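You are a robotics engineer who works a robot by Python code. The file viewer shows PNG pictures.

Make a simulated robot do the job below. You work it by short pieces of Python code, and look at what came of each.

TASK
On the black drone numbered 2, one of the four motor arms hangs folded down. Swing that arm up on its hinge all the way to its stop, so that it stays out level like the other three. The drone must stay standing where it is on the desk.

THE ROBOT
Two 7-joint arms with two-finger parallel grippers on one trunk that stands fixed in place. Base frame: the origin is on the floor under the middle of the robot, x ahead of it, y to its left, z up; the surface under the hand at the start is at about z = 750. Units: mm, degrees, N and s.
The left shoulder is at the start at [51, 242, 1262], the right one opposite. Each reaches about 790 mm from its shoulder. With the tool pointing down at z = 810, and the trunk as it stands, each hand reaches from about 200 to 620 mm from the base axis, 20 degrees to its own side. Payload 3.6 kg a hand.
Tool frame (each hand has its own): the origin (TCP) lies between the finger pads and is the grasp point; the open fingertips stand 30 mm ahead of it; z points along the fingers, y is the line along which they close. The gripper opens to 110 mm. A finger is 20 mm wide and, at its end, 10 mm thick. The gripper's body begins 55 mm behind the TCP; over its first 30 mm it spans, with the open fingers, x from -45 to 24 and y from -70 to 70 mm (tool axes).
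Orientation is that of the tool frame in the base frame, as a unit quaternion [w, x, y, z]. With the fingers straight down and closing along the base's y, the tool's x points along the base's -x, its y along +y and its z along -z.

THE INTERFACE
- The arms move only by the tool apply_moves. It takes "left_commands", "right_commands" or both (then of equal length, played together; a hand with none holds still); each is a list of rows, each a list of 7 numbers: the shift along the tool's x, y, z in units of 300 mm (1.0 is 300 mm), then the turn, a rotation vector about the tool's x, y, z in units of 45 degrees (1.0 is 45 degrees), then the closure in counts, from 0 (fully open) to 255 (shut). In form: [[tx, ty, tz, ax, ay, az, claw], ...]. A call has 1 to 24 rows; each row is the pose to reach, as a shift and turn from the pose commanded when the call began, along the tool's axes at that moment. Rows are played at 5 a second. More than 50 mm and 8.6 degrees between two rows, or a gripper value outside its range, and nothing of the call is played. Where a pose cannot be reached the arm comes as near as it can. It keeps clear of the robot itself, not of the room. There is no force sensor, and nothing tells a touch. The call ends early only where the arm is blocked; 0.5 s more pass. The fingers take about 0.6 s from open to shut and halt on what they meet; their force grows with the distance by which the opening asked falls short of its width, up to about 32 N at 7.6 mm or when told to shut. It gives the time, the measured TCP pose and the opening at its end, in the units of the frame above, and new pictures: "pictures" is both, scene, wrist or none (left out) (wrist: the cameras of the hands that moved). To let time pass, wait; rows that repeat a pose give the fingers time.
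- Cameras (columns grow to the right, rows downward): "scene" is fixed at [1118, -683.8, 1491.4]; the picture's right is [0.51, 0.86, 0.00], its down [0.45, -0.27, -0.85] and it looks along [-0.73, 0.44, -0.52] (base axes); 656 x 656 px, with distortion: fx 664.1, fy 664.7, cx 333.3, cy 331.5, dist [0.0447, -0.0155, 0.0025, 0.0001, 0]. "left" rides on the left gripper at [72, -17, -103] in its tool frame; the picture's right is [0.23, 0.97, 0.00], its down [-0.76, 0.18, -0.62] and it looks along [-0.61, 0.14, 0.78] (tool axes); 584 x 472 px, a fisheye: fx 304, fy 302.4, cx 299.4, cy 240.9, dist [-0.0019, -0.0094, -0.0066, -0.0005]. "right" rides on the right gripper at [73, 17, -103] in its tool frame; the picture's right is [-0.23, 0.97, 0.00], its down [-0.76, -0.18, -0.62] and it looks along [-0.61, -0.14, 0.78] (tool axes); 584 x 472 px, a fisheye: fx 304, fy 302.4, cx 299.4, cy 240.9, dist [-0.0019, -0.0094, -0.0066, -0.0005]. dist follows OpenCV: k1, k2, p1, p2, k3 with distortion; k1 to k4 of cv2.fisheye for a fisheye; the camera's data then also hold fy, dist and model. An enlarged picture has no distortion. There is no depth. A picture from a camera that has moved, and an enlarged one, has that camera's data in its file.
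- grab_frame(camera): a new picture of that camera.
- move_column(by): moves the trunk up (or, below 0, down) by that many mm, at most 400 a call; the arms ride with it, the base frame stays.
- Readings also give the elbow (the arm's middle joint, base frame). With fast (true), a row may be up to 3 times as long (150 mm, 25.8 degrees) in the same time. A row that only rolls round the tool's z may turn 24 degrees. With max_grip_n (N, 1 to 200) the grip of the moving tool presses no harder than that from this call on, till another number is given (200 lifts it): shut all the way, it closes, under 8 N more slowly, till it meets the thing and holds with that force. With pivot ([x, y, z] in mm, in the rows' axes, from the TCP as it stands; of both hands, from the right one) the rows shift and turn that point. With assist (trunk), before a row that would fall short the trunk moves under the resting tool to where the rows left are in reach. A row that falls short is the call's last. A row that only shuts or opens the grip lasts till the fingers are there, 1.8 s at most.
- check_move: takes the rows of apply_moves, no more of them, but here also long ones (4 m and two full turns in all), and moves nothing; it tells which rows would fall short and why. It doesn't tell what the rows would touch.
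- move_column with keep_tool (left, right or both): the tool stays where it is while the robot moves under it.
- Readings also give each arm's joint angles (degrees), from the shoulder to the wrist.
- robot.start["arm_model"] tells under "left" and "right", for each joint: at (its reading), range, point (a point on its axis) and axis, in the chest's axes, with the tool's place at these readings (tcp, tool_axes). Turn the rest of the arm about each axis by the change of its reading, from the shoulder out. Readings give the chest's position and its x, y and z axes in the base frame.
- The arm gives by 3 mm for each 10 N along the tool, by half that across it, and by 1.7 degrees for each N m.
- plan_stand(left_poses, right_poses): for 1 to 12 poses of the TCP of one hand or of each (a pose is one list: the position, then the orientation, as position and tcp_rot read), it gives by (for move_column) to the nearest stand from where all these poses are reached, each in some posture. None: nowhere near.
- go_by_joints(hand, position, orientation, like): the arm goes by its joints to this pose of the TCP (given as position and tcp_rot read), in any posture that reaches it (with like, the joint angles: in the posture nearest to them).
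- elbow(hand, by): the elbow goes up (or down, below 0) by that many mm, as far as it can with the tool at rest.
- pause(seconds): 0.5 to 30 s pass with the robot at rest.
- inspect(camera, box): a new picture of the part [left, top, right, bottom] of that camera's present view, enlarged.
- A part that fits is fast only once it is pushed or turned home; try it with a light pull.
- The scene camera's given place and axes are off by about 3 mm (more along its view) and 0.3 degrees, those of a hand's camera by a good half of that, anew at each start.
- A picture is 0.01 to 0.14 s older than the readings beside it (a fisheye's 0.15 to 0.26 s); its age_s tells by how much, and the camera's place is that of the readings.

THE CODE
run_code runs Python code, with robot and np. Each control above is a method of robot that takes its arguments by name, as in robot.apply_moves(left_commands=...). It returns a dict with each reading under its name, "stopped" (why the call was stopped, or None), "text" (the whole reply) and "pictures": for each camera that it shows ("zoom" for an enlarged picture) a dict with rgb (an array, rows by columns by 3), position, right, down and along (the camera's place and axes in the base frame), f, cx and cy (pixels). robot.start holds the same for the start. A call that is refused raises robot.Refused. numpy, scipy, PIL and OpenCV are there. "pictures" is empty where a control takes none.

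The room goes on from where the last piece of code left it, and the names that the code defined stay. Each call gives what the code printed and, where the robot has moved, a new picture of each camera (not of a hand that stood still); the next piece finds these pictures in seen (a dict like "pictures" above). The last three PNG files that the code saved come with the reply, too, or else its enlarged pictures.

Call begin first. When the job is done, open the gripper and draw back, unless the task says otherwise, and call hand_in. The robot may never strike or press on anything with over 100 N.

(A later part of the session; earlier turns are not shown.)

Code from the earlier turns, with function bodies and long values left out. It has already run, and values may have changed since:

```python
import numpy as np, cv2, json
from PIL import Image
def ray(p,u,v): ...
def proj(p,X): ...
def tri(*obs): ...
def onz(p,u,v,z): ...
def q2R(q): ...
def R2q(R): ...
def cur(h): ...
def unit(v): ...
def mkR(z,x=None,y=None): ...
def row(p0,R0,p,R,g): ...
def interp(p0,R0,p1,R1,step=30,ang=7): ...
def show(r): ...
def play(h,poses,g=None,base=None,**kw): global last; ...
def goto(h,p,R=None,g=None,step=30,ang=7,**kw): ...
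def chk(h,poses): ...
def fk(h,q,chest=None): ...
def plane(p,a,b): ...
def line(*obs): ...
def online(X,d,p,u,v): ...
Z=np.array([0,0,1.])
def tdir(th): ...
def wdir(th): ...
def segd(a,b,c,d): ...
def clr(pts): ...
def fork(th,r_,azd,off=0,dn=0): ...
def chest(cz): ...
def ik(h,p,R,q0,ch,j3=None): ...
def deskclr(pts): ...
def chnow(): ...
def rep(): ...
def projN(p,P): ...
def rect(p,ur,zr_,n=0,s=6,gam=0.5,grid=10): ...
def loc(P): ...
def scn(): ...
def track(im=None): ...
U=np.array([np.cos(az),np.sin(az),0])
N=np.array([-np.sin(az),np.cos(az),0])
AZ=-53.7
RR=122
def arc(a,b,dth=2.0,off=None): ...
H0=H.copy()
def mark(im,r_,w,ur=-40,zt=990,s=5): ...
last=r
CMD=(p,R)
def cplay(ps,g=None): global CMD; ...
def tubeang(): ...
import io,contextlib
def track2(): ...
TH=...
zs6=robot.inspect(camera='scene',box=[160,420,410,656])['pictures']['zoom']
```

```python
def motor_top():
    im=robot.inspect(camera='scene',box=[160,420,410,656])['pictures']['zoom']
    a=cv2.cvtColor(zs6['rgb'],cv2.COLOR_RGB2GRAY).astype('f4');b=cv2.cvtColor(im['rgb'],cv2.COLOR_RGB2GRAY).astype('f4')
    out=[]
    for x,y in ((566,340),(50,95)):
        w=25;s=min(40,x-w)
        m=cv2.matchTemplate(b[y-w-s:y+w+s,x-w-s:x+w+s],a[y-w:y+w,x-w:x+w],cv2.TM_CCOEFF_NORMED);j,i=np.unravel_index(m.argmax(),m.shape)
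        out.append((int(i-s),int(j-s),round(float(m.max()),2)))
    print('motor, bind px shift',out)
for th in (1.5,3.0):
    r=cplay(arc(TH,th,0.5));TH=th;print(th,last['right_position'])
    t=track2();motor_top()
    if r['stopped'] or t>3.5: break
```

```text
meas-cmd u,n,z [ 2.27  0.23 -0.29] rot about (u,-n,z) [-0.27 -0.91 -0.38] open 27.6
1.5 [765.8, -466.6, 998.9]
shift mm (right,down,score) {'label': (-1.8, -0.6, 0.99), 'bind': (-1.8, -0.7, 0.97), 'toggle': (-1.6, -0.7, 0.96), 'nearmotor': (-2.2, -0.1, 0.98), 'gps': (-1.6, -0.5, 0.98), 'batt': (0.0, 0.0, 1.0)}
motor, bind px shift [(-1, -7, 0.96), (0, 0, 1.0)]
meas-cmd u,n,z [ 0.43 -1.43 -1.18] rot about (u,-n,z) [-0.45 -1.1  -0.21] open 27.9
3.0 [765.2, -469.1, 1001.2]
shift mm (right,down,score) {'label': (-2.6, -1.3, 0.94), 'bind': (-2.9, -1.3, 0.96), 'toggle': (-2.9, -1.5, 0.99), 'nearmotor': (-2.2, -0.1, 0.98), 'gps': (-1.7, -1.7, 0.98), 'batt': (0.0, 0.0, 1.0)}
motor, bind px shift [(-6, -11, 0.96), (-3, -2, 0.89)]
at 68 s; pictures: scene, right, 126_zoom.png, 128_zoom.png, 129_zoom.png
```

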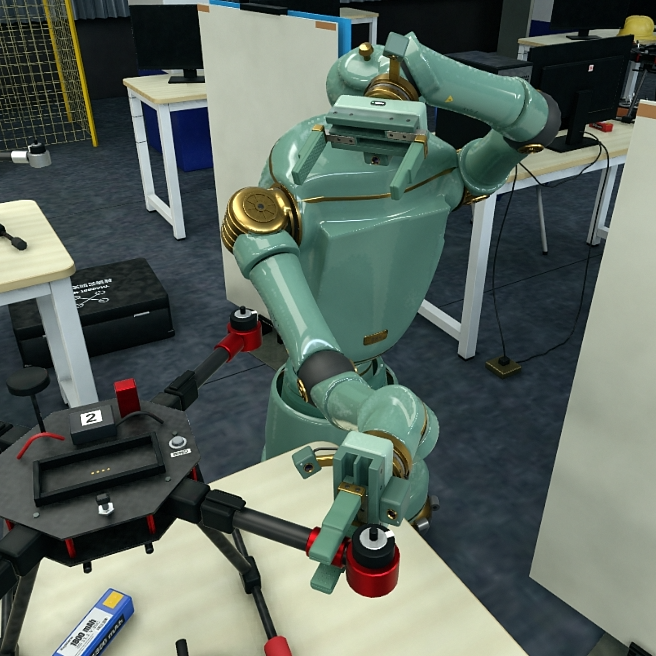

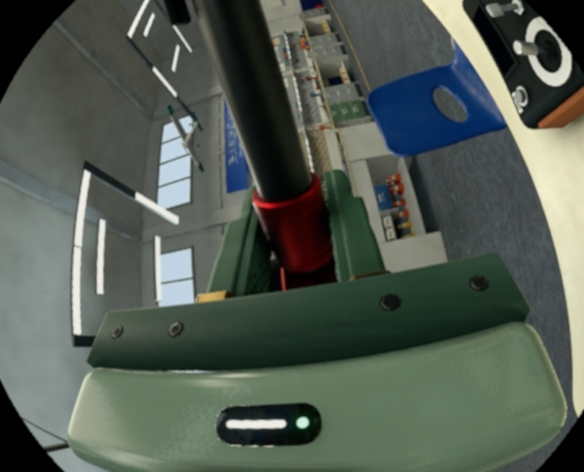

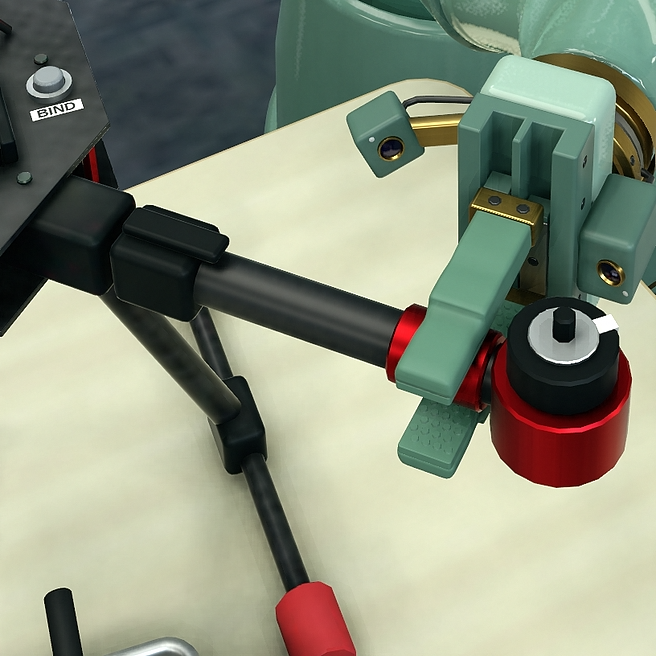

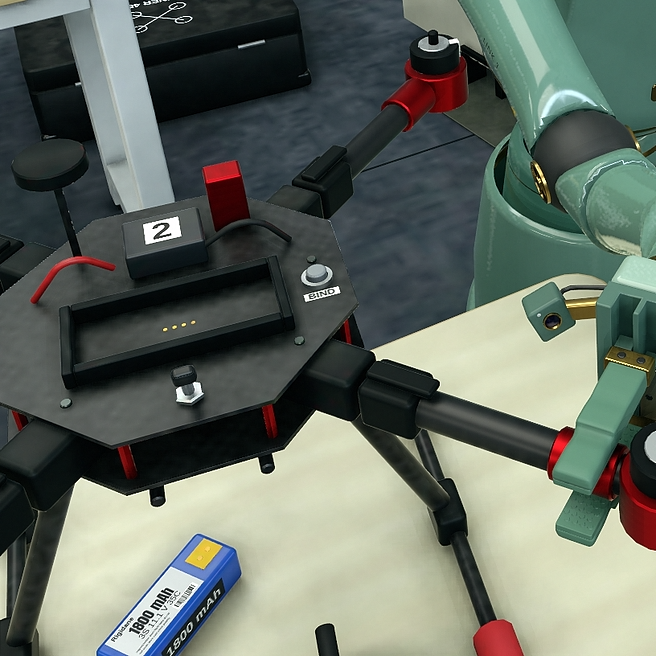

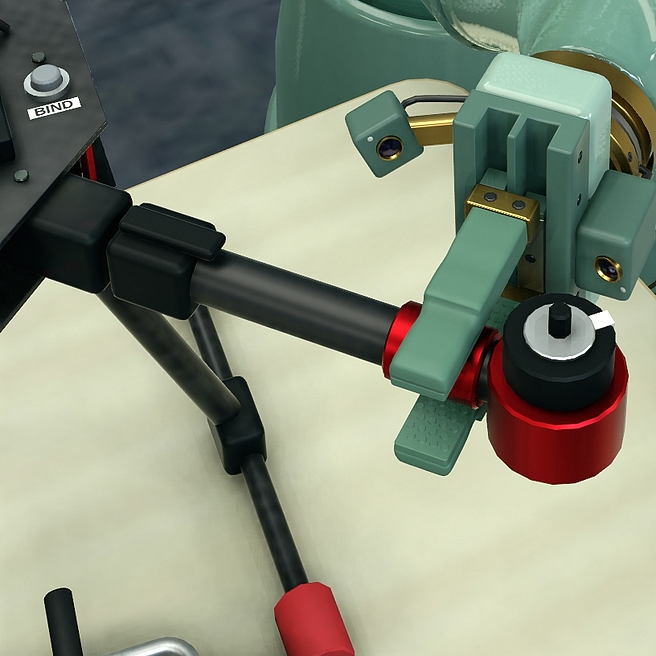

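```python
def twisted(th,tw):
    p,_=fork(th,RR,AZ,0,0);_,R=fork(th+tw,RR,AZ,0,0);return p,R
for th,tw in ((2.5,1.5),(2.5,2.5),(3.5,2.5)):
    r=cplay([twisted(th,tw)]*3);print(th,tw,last['right_position'])
    t=track2();motor_top()
    if r['stopped'] or t>5.5: break
```

```text
meas-cmd u,n,z [ 0.54 -0.19  0.28] rot about (u,-n,z) [-0.25 -0.85 -0.39] open 28.0
2.5 1.5 [764.6, -468.0, 1001.6]
shift mm (right,down,score) {'label': (-2.4, -0.7, 0.96), 'bind': (-2.4, -0.7, 0.96), 'toggle': (-2.5, -0.9, 0.98), 'nearmotor': (-1.7, 0.3, 0.95), 'gps': (-1.5, -1.0, 0.98), 'batt': (0.0, 0.0, 1.0)}
motor, bind px shift [(-4, -8, 0.96), (-1, 0, 0.93)]
meas-cmd u,n,z [-0.85  0.95 -0.92] rot about (u,-n,z) [-0.07 -0.59 -0.2 ] open 28.7
2.5 2.5 [762.8, -467.9, 1000.4]
shift mm (right,down,score) {'label': (-2.0, -1.1, 0.93), 'bind': (-2.3, -1.2, 0.97), 'toggle': (-2.1, -1.3, 0.96), 'nearmotor': (-2.2, -0.1, 0.98), 'gps': (-1.9, -1.2, 0.98), 'batt': (0.0, 0.0, 1.0)}
motor, bind px shift [(-4, -11, 0.97), (-1, -1, 0.95)]
meas-cmd u,n,z [ 0.16 -0.2  -0.75] rot about (u,-n,z) [-0.06 -0.82 -0.25] open 28.7
3.5 2.5 [764.2, -468.3, 1002.7]
shift mm (right,down,score) {'label': (-2.4, -2.2, 0.92), 'bind': (-2.9, -2.4, 0.96), 'toggle': (-3.0, -2.9, 0.96), 'nearmotor': (-2.3, -0.5, 0.96), 'gps': (-2.8, -2.3, 0.99), 'batt': (0.0, 0.0, 1.0)}
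motor, bind px shift [(-6, -17, 0.97), (-3, -5, 0.89)]
at 71 s; pictures: scene, right, 136_zoom.png, 138_zoom.png, 139_zoom.png
```

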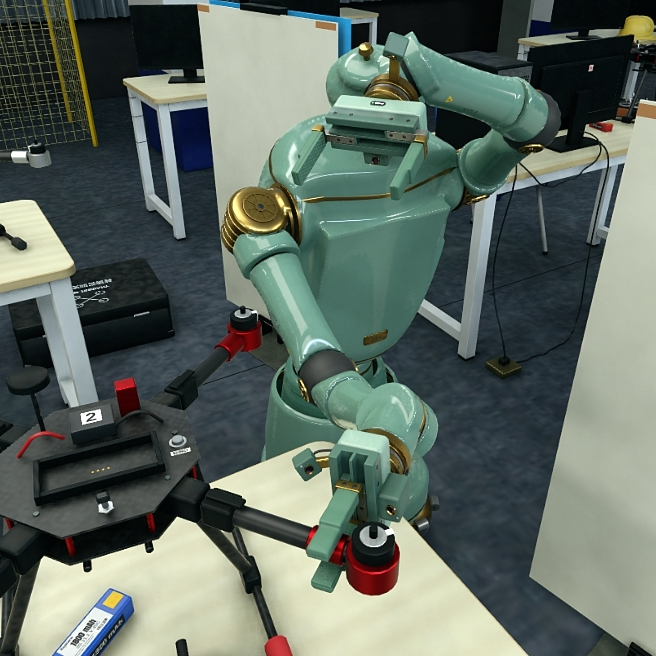

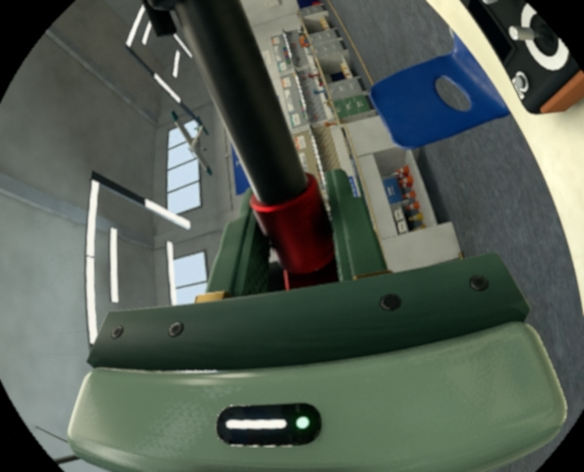

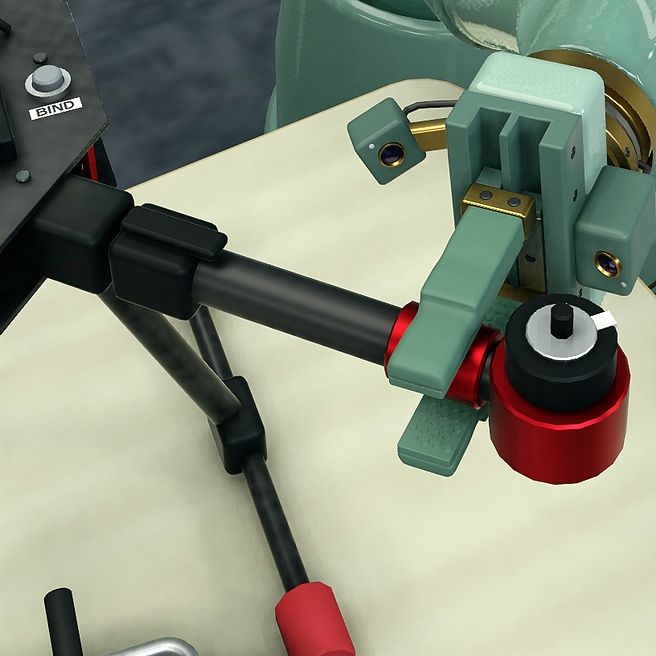

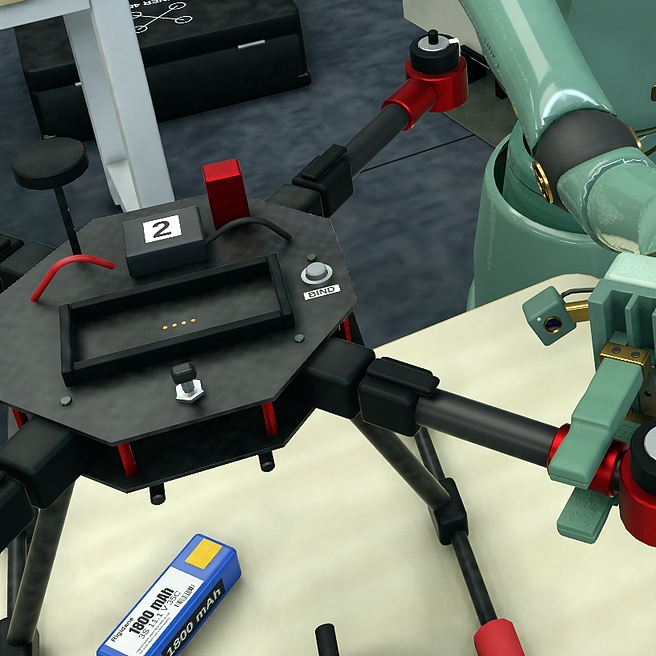

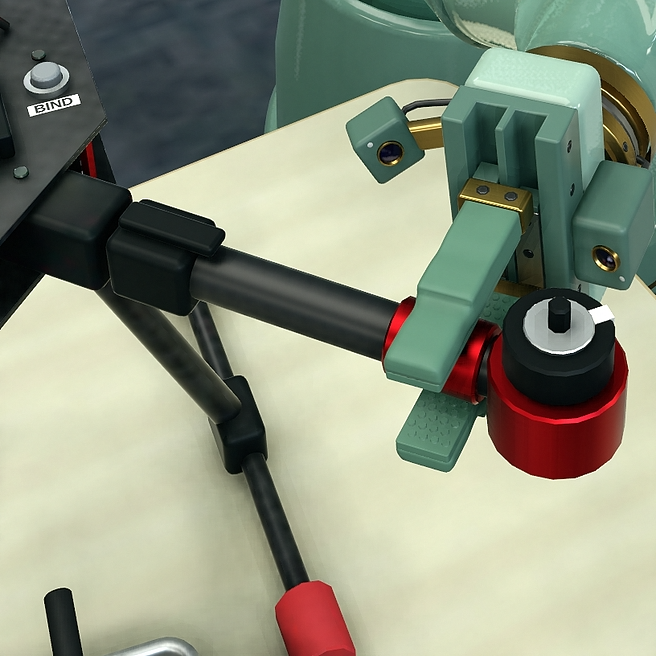

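```python
cplay([twisted(3.0,2.5),twisted(2.5,2.3),twisted(2.0,2.2),twisted(1.8,2.2)]);track2();motor_top()
for g in (192,186,175,150):
    cplay([CMD]*2,g=g)
r=robot.pause(seconds=2);last=r;rep();track2();motor_top()
```

```text
meas-cmd u,n,z [1.1  0.47 0.47] rot about (u,-n,z) [-0.31  0.84 -0.03] open 28.7
shift mm (right,down,score) {'label': (-1.1, -1.0, 0.94), 'bind': (-1.4, -1.2, 0.96), 'toggle': (-1.1, -1.3, 0.96), 'nearmotor': (-1.8, -0.2, 0.96), 'gps': (-0.8, -1.2, 0.98), 'batt': (0.0, 0.0, 1.0)}
motor, bind px shift [(0, -12, 0.97), (1, -1, 0.92)]
meas-cmd u,n,z [ 1.25 -0.    0.17] rot about (u,-n,z) [-0.13  0.82 -0.1 ] open 29.5
meas-cmd u,n,z [-1.04  0.43 -0.43] rot about (u,-n,z) [-0.16 -0.13 -0.03] open 30.3
meas-cmd u,n,z [0.76 0.85 1.27] rot about (u,-n,z) [-0.23  0.1  -0.11] open 34.3
meas-cmd u,n,z [0.8  1.07 1.27] rot about (u,-n,z) [-0.06  0.08 -0.02] open 45.4
None [764.1, -466.8, 1001.2] 45.4 [71.0, 0.9, 13.3, 67.5, -55.6, -55.7, -23.4] [395.6, -251.7, 882.7] motor 124 desk 129 [107.1, 0.5, 1048.4]
shift mm (right,down,score) {'label': (-1.2, -0.5, 0.98), 'bind': (-1.3, -0.6, 0.97), 'toggle': (-1.2, -0.5, 0.97), 'nearmotor': (-1.5, 0.0, 0.99), 'gps': (-0.9, -0.5, 0.98), 'batt': (0.0, 0.0, 1.0)}
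motor, bind px shift [(0, -8, 0.96), (1, 0, 0.91)]
at 78 s; pictures: scene, right, 143_zoom.png, 149_zoom.png, 150_zoom.png
```

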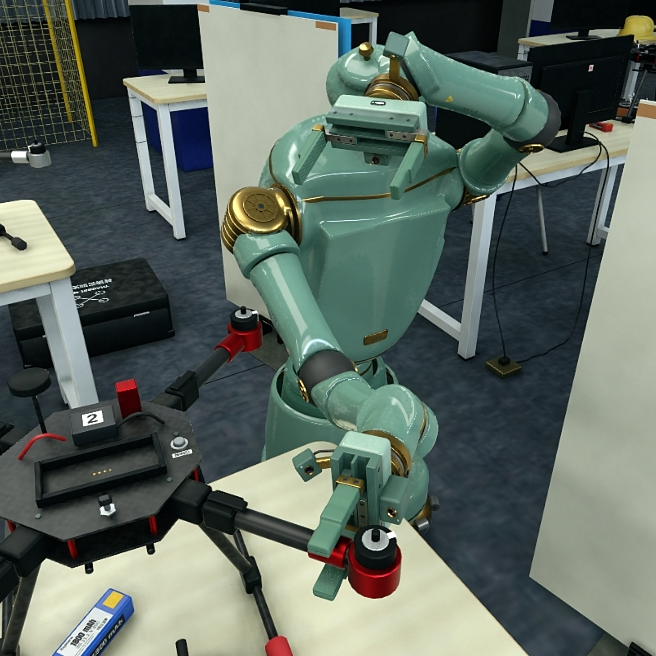

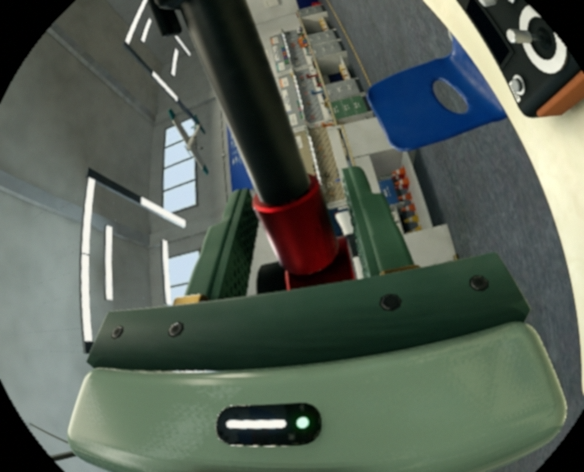

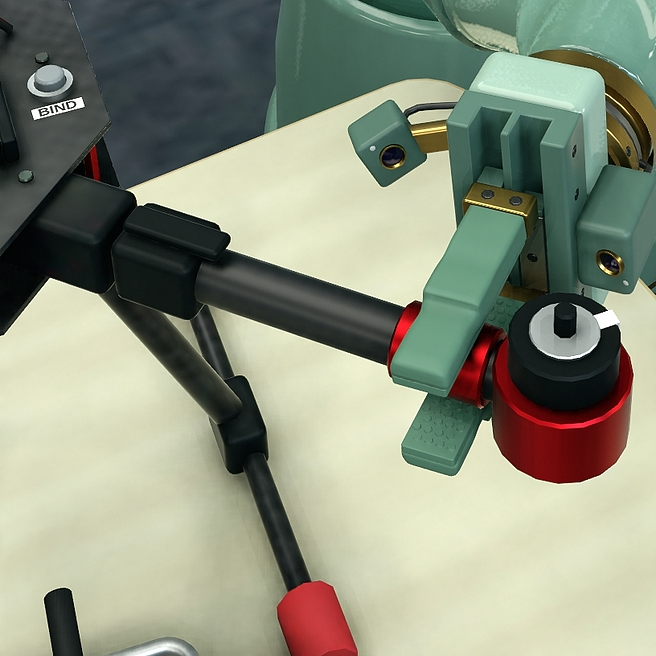

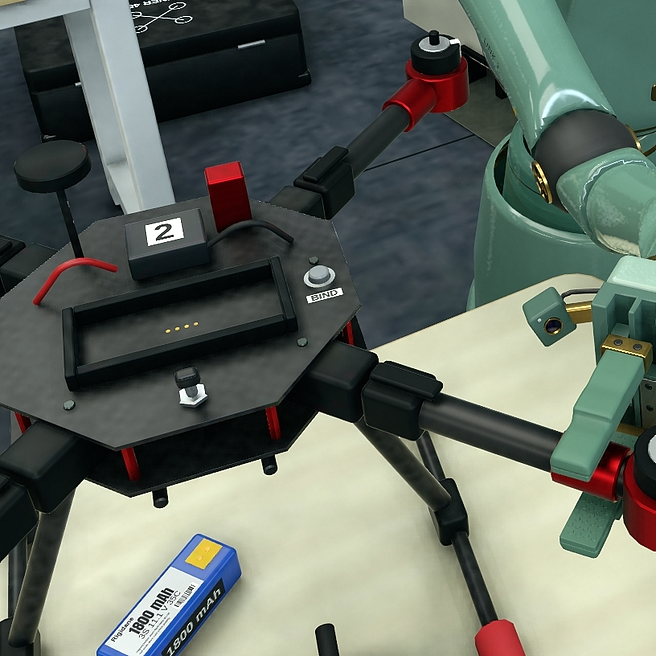

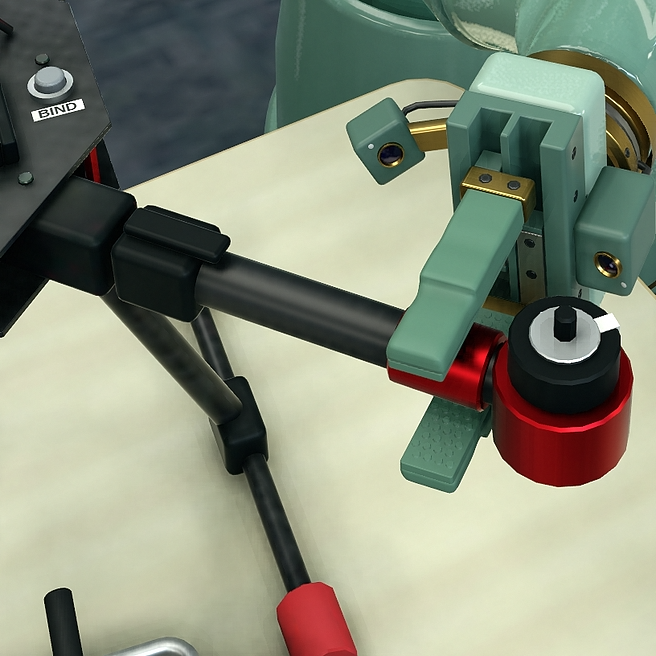

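```python
cplay([CMD]*2,g=60)
p,R=CMD
cplay(interp(p,R,p+N*70,R,step=14));rep()
cplay([CMD],g=0)
p,R=CMD
cplay(interp(p,R,p+N*50,R,step=25));rep()
goto('right',H0+U*100+N*135-Z*10,mkR(-N,x=Z),step=20);rep()
r=robot.pause(seconds=1);last=r;track2()
zF=robot.inspect(camera='right',box=[160,0,520,240])['pictures']['zoom']
PF=robot.grab_frame(camera='right')['pictures']['right']
H=H0.copy()
Image.fromarray(rect(zF,(-60,220),(950,1060),0,4,grid=10)).save('a.png')
zl7=robot.inspect(camera='left',box=[170,30,520,330])['pictures']['zoom'];Image.fromarray(zl7['rgb']).save('b.png')
zs7=robot.inspect(camera='scene',box=[0,240,416,656])['pictures']['zoom'];Image.fromarray(zs7['rgb']).save('c.png')
```

```text
meas-cmd u,n,z [0.18 0.4  0.57] rot about (u,-n,z) [-0.06  0.08 -0.02] open 84.3
meas-cmd u,n,z [ 0.66  0.65 -0.83] rot about (u,-n,z) [-0.06  0.07  0.13] open 84.3
None [722.8, -410.8, 999.0] 84.3 [63.0, -7.0, 11.6, 84.0, -54.5, -61.5, -29.1] [367.3, -208.7, 844.4] motor 162 desk 101 [107.1, 0.5, 1048.4]
meas-cmd u,n,z [ 0.82  1.03 -0.43] rot about (u,-n,z) [-0.01 -0.08 -0.02] open 110.0
meas-cmd u,n,z [-0.05  0.19 -0.93] rot about (u,-n,z) [-0.06  0.07  0.13] open 110.0
None [692.9, -371.3, 998.9] 110.0 [58.0, -11.7, 7.8, 92.8, -55.1, -66.2, -30.2] [347.8, -183.7, 829.8] motor 183 desk 102 [107.1, 0.3, 1048.4]
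None [664.3, -373.4, 986.6] 110.0 [52.4, 3.0, -6.7, 100.3, -37.7, -84.9, -113.2] [327.6, -252.4, 804.0] motor 152 desk 64 [107.1, 0.6, 1048.4]
shift mm (right,down,score) {'label': (-1.2, -0.5, 0.98), 'bind': (-1.3, -0.6, 0.97), 'toggle': (-1.2, -0.5, 0.97), 'nearmotor': (-1.5, 0.0, 0.99), 'gps': (-0.9, -0.5, 0.98), 'batt': (0.0, 0.0, 1.0)}
at 86 s; pictures: scene, right, a.png, b.png, c.png
```

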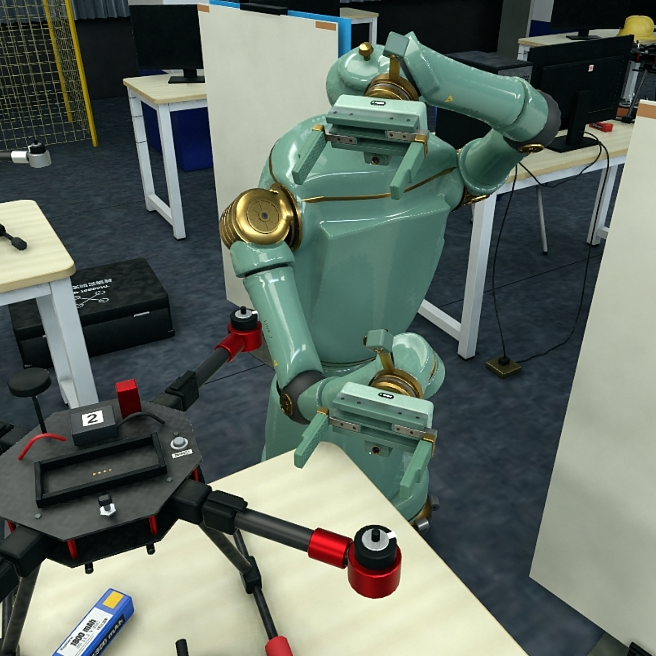

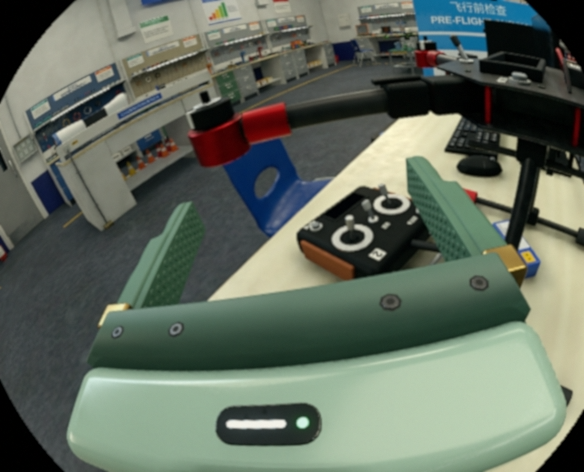

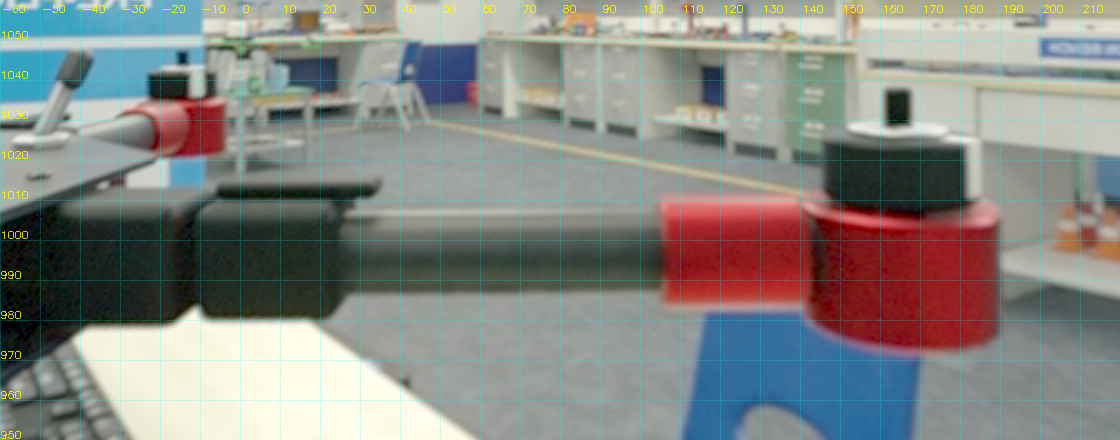

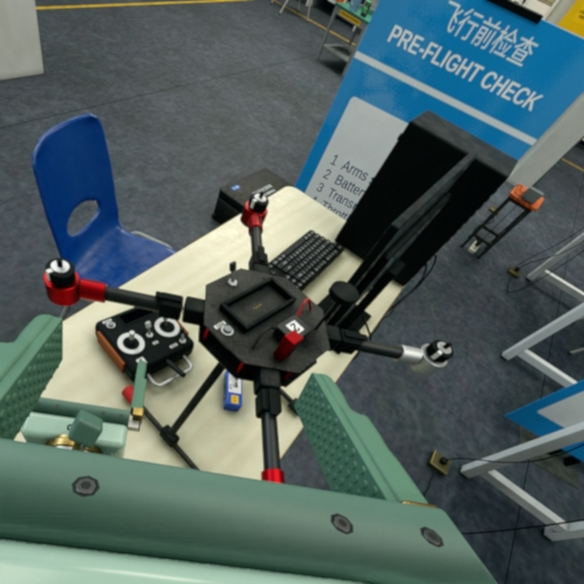

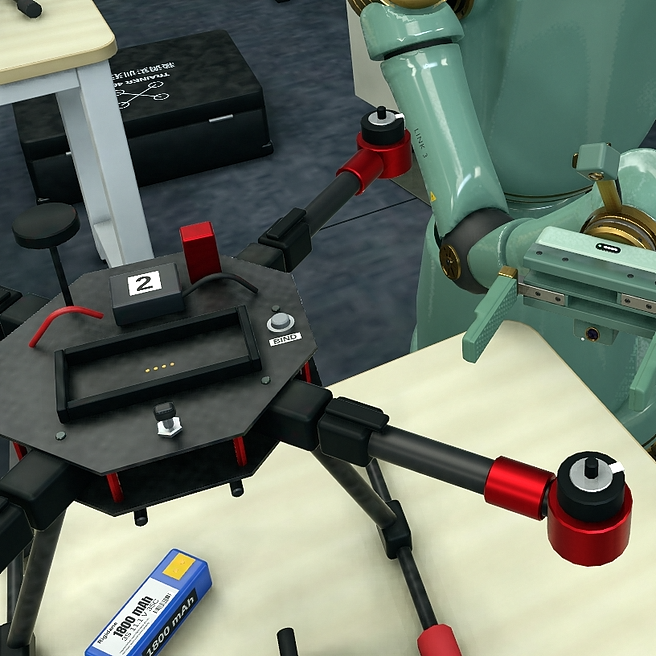

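```python
goto('right',[690,-290,1030],step=20);rep()
motor_top()
r=robot.pause(seconds=15);last=r;track2();motor_top()
```

```text
None [689.1, -288.2, 1029.9] 110.0 [62.1, -7.1, -11.9, 90.7, -44.1, -91.4, -110.1] [363.1, -196.6, 843.9] motor 178 desk 104 [107.1, 0.5, 1048.4]
motor, bind px shift [(0, -8, 0.96), (1, 0, 0.91)]
shift mm (right,down,score) {'label': (-1.2, -0.5, 0.98), 'bind': (-1.3, -0.6, 0.97), 'toggle': (-1.2, -0.5, 0.97), 'nearmotor': (-1.5, 0.0, 0.99), 'gps': (-0.9, -0.5, 0.98), 'batt': (0.0, 0.0, 1.0)}
motor, bind px shift [(0, -8, 0.96), (1, 0, 0.91)]
at 102 s; pictures: scene, right, 165_zoom.png, 167_zoom.png, 168_zoom.png
```

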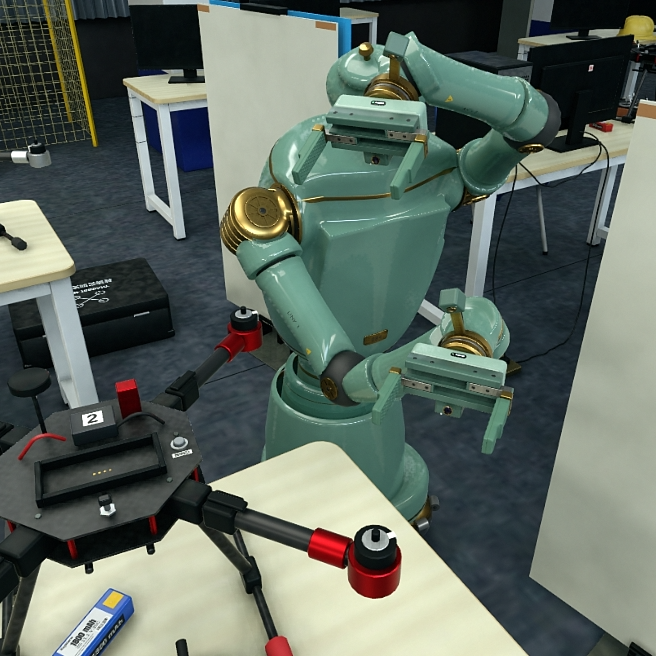

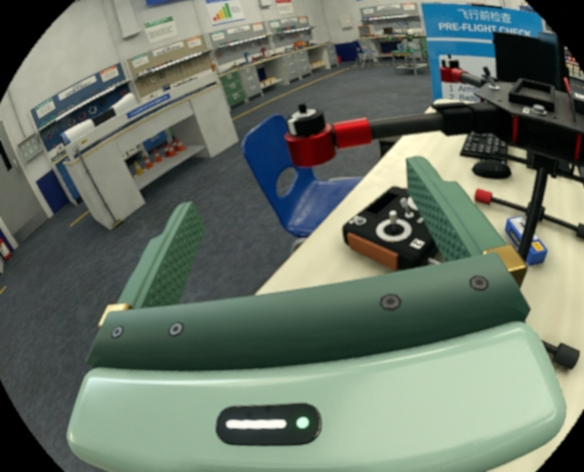

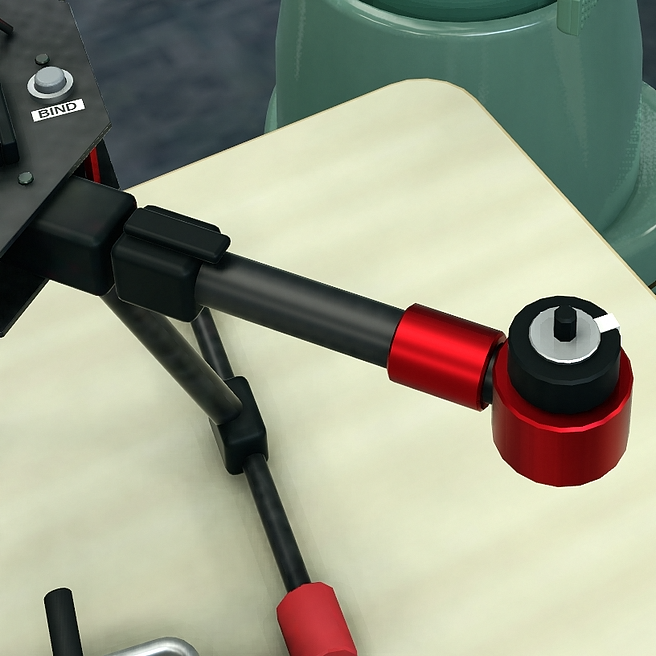

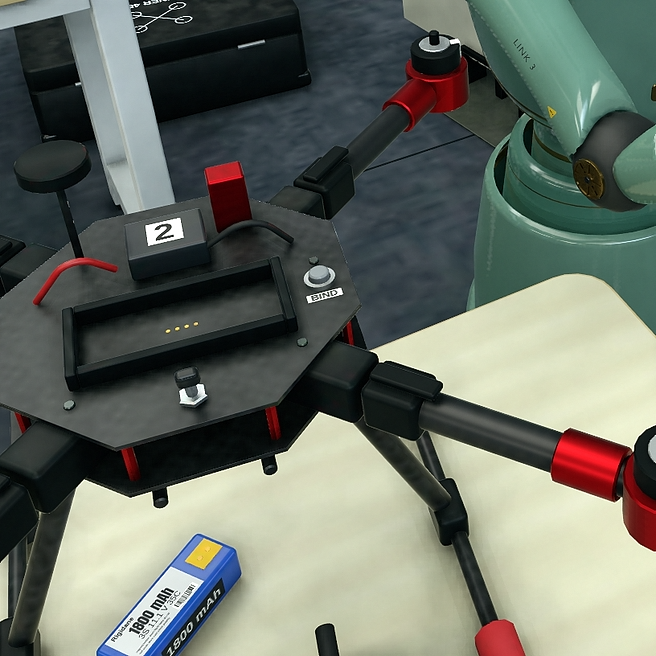

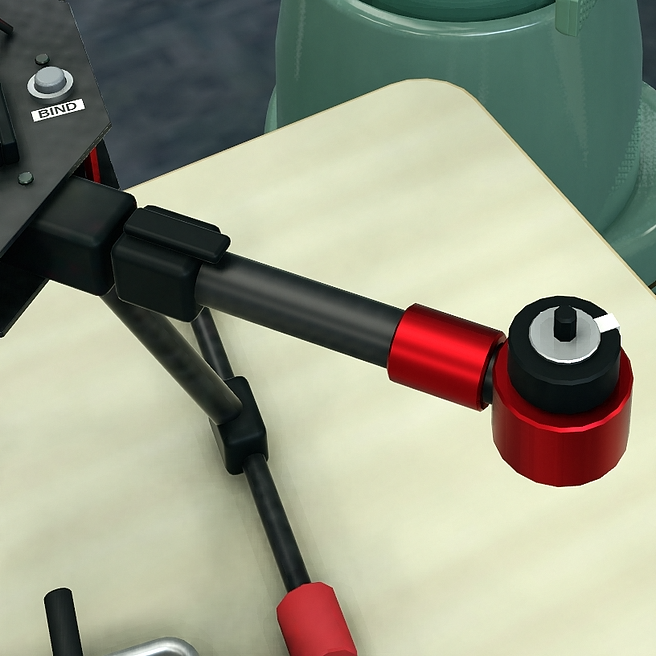

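Request:
hand_in()

```text
Handed in.
```

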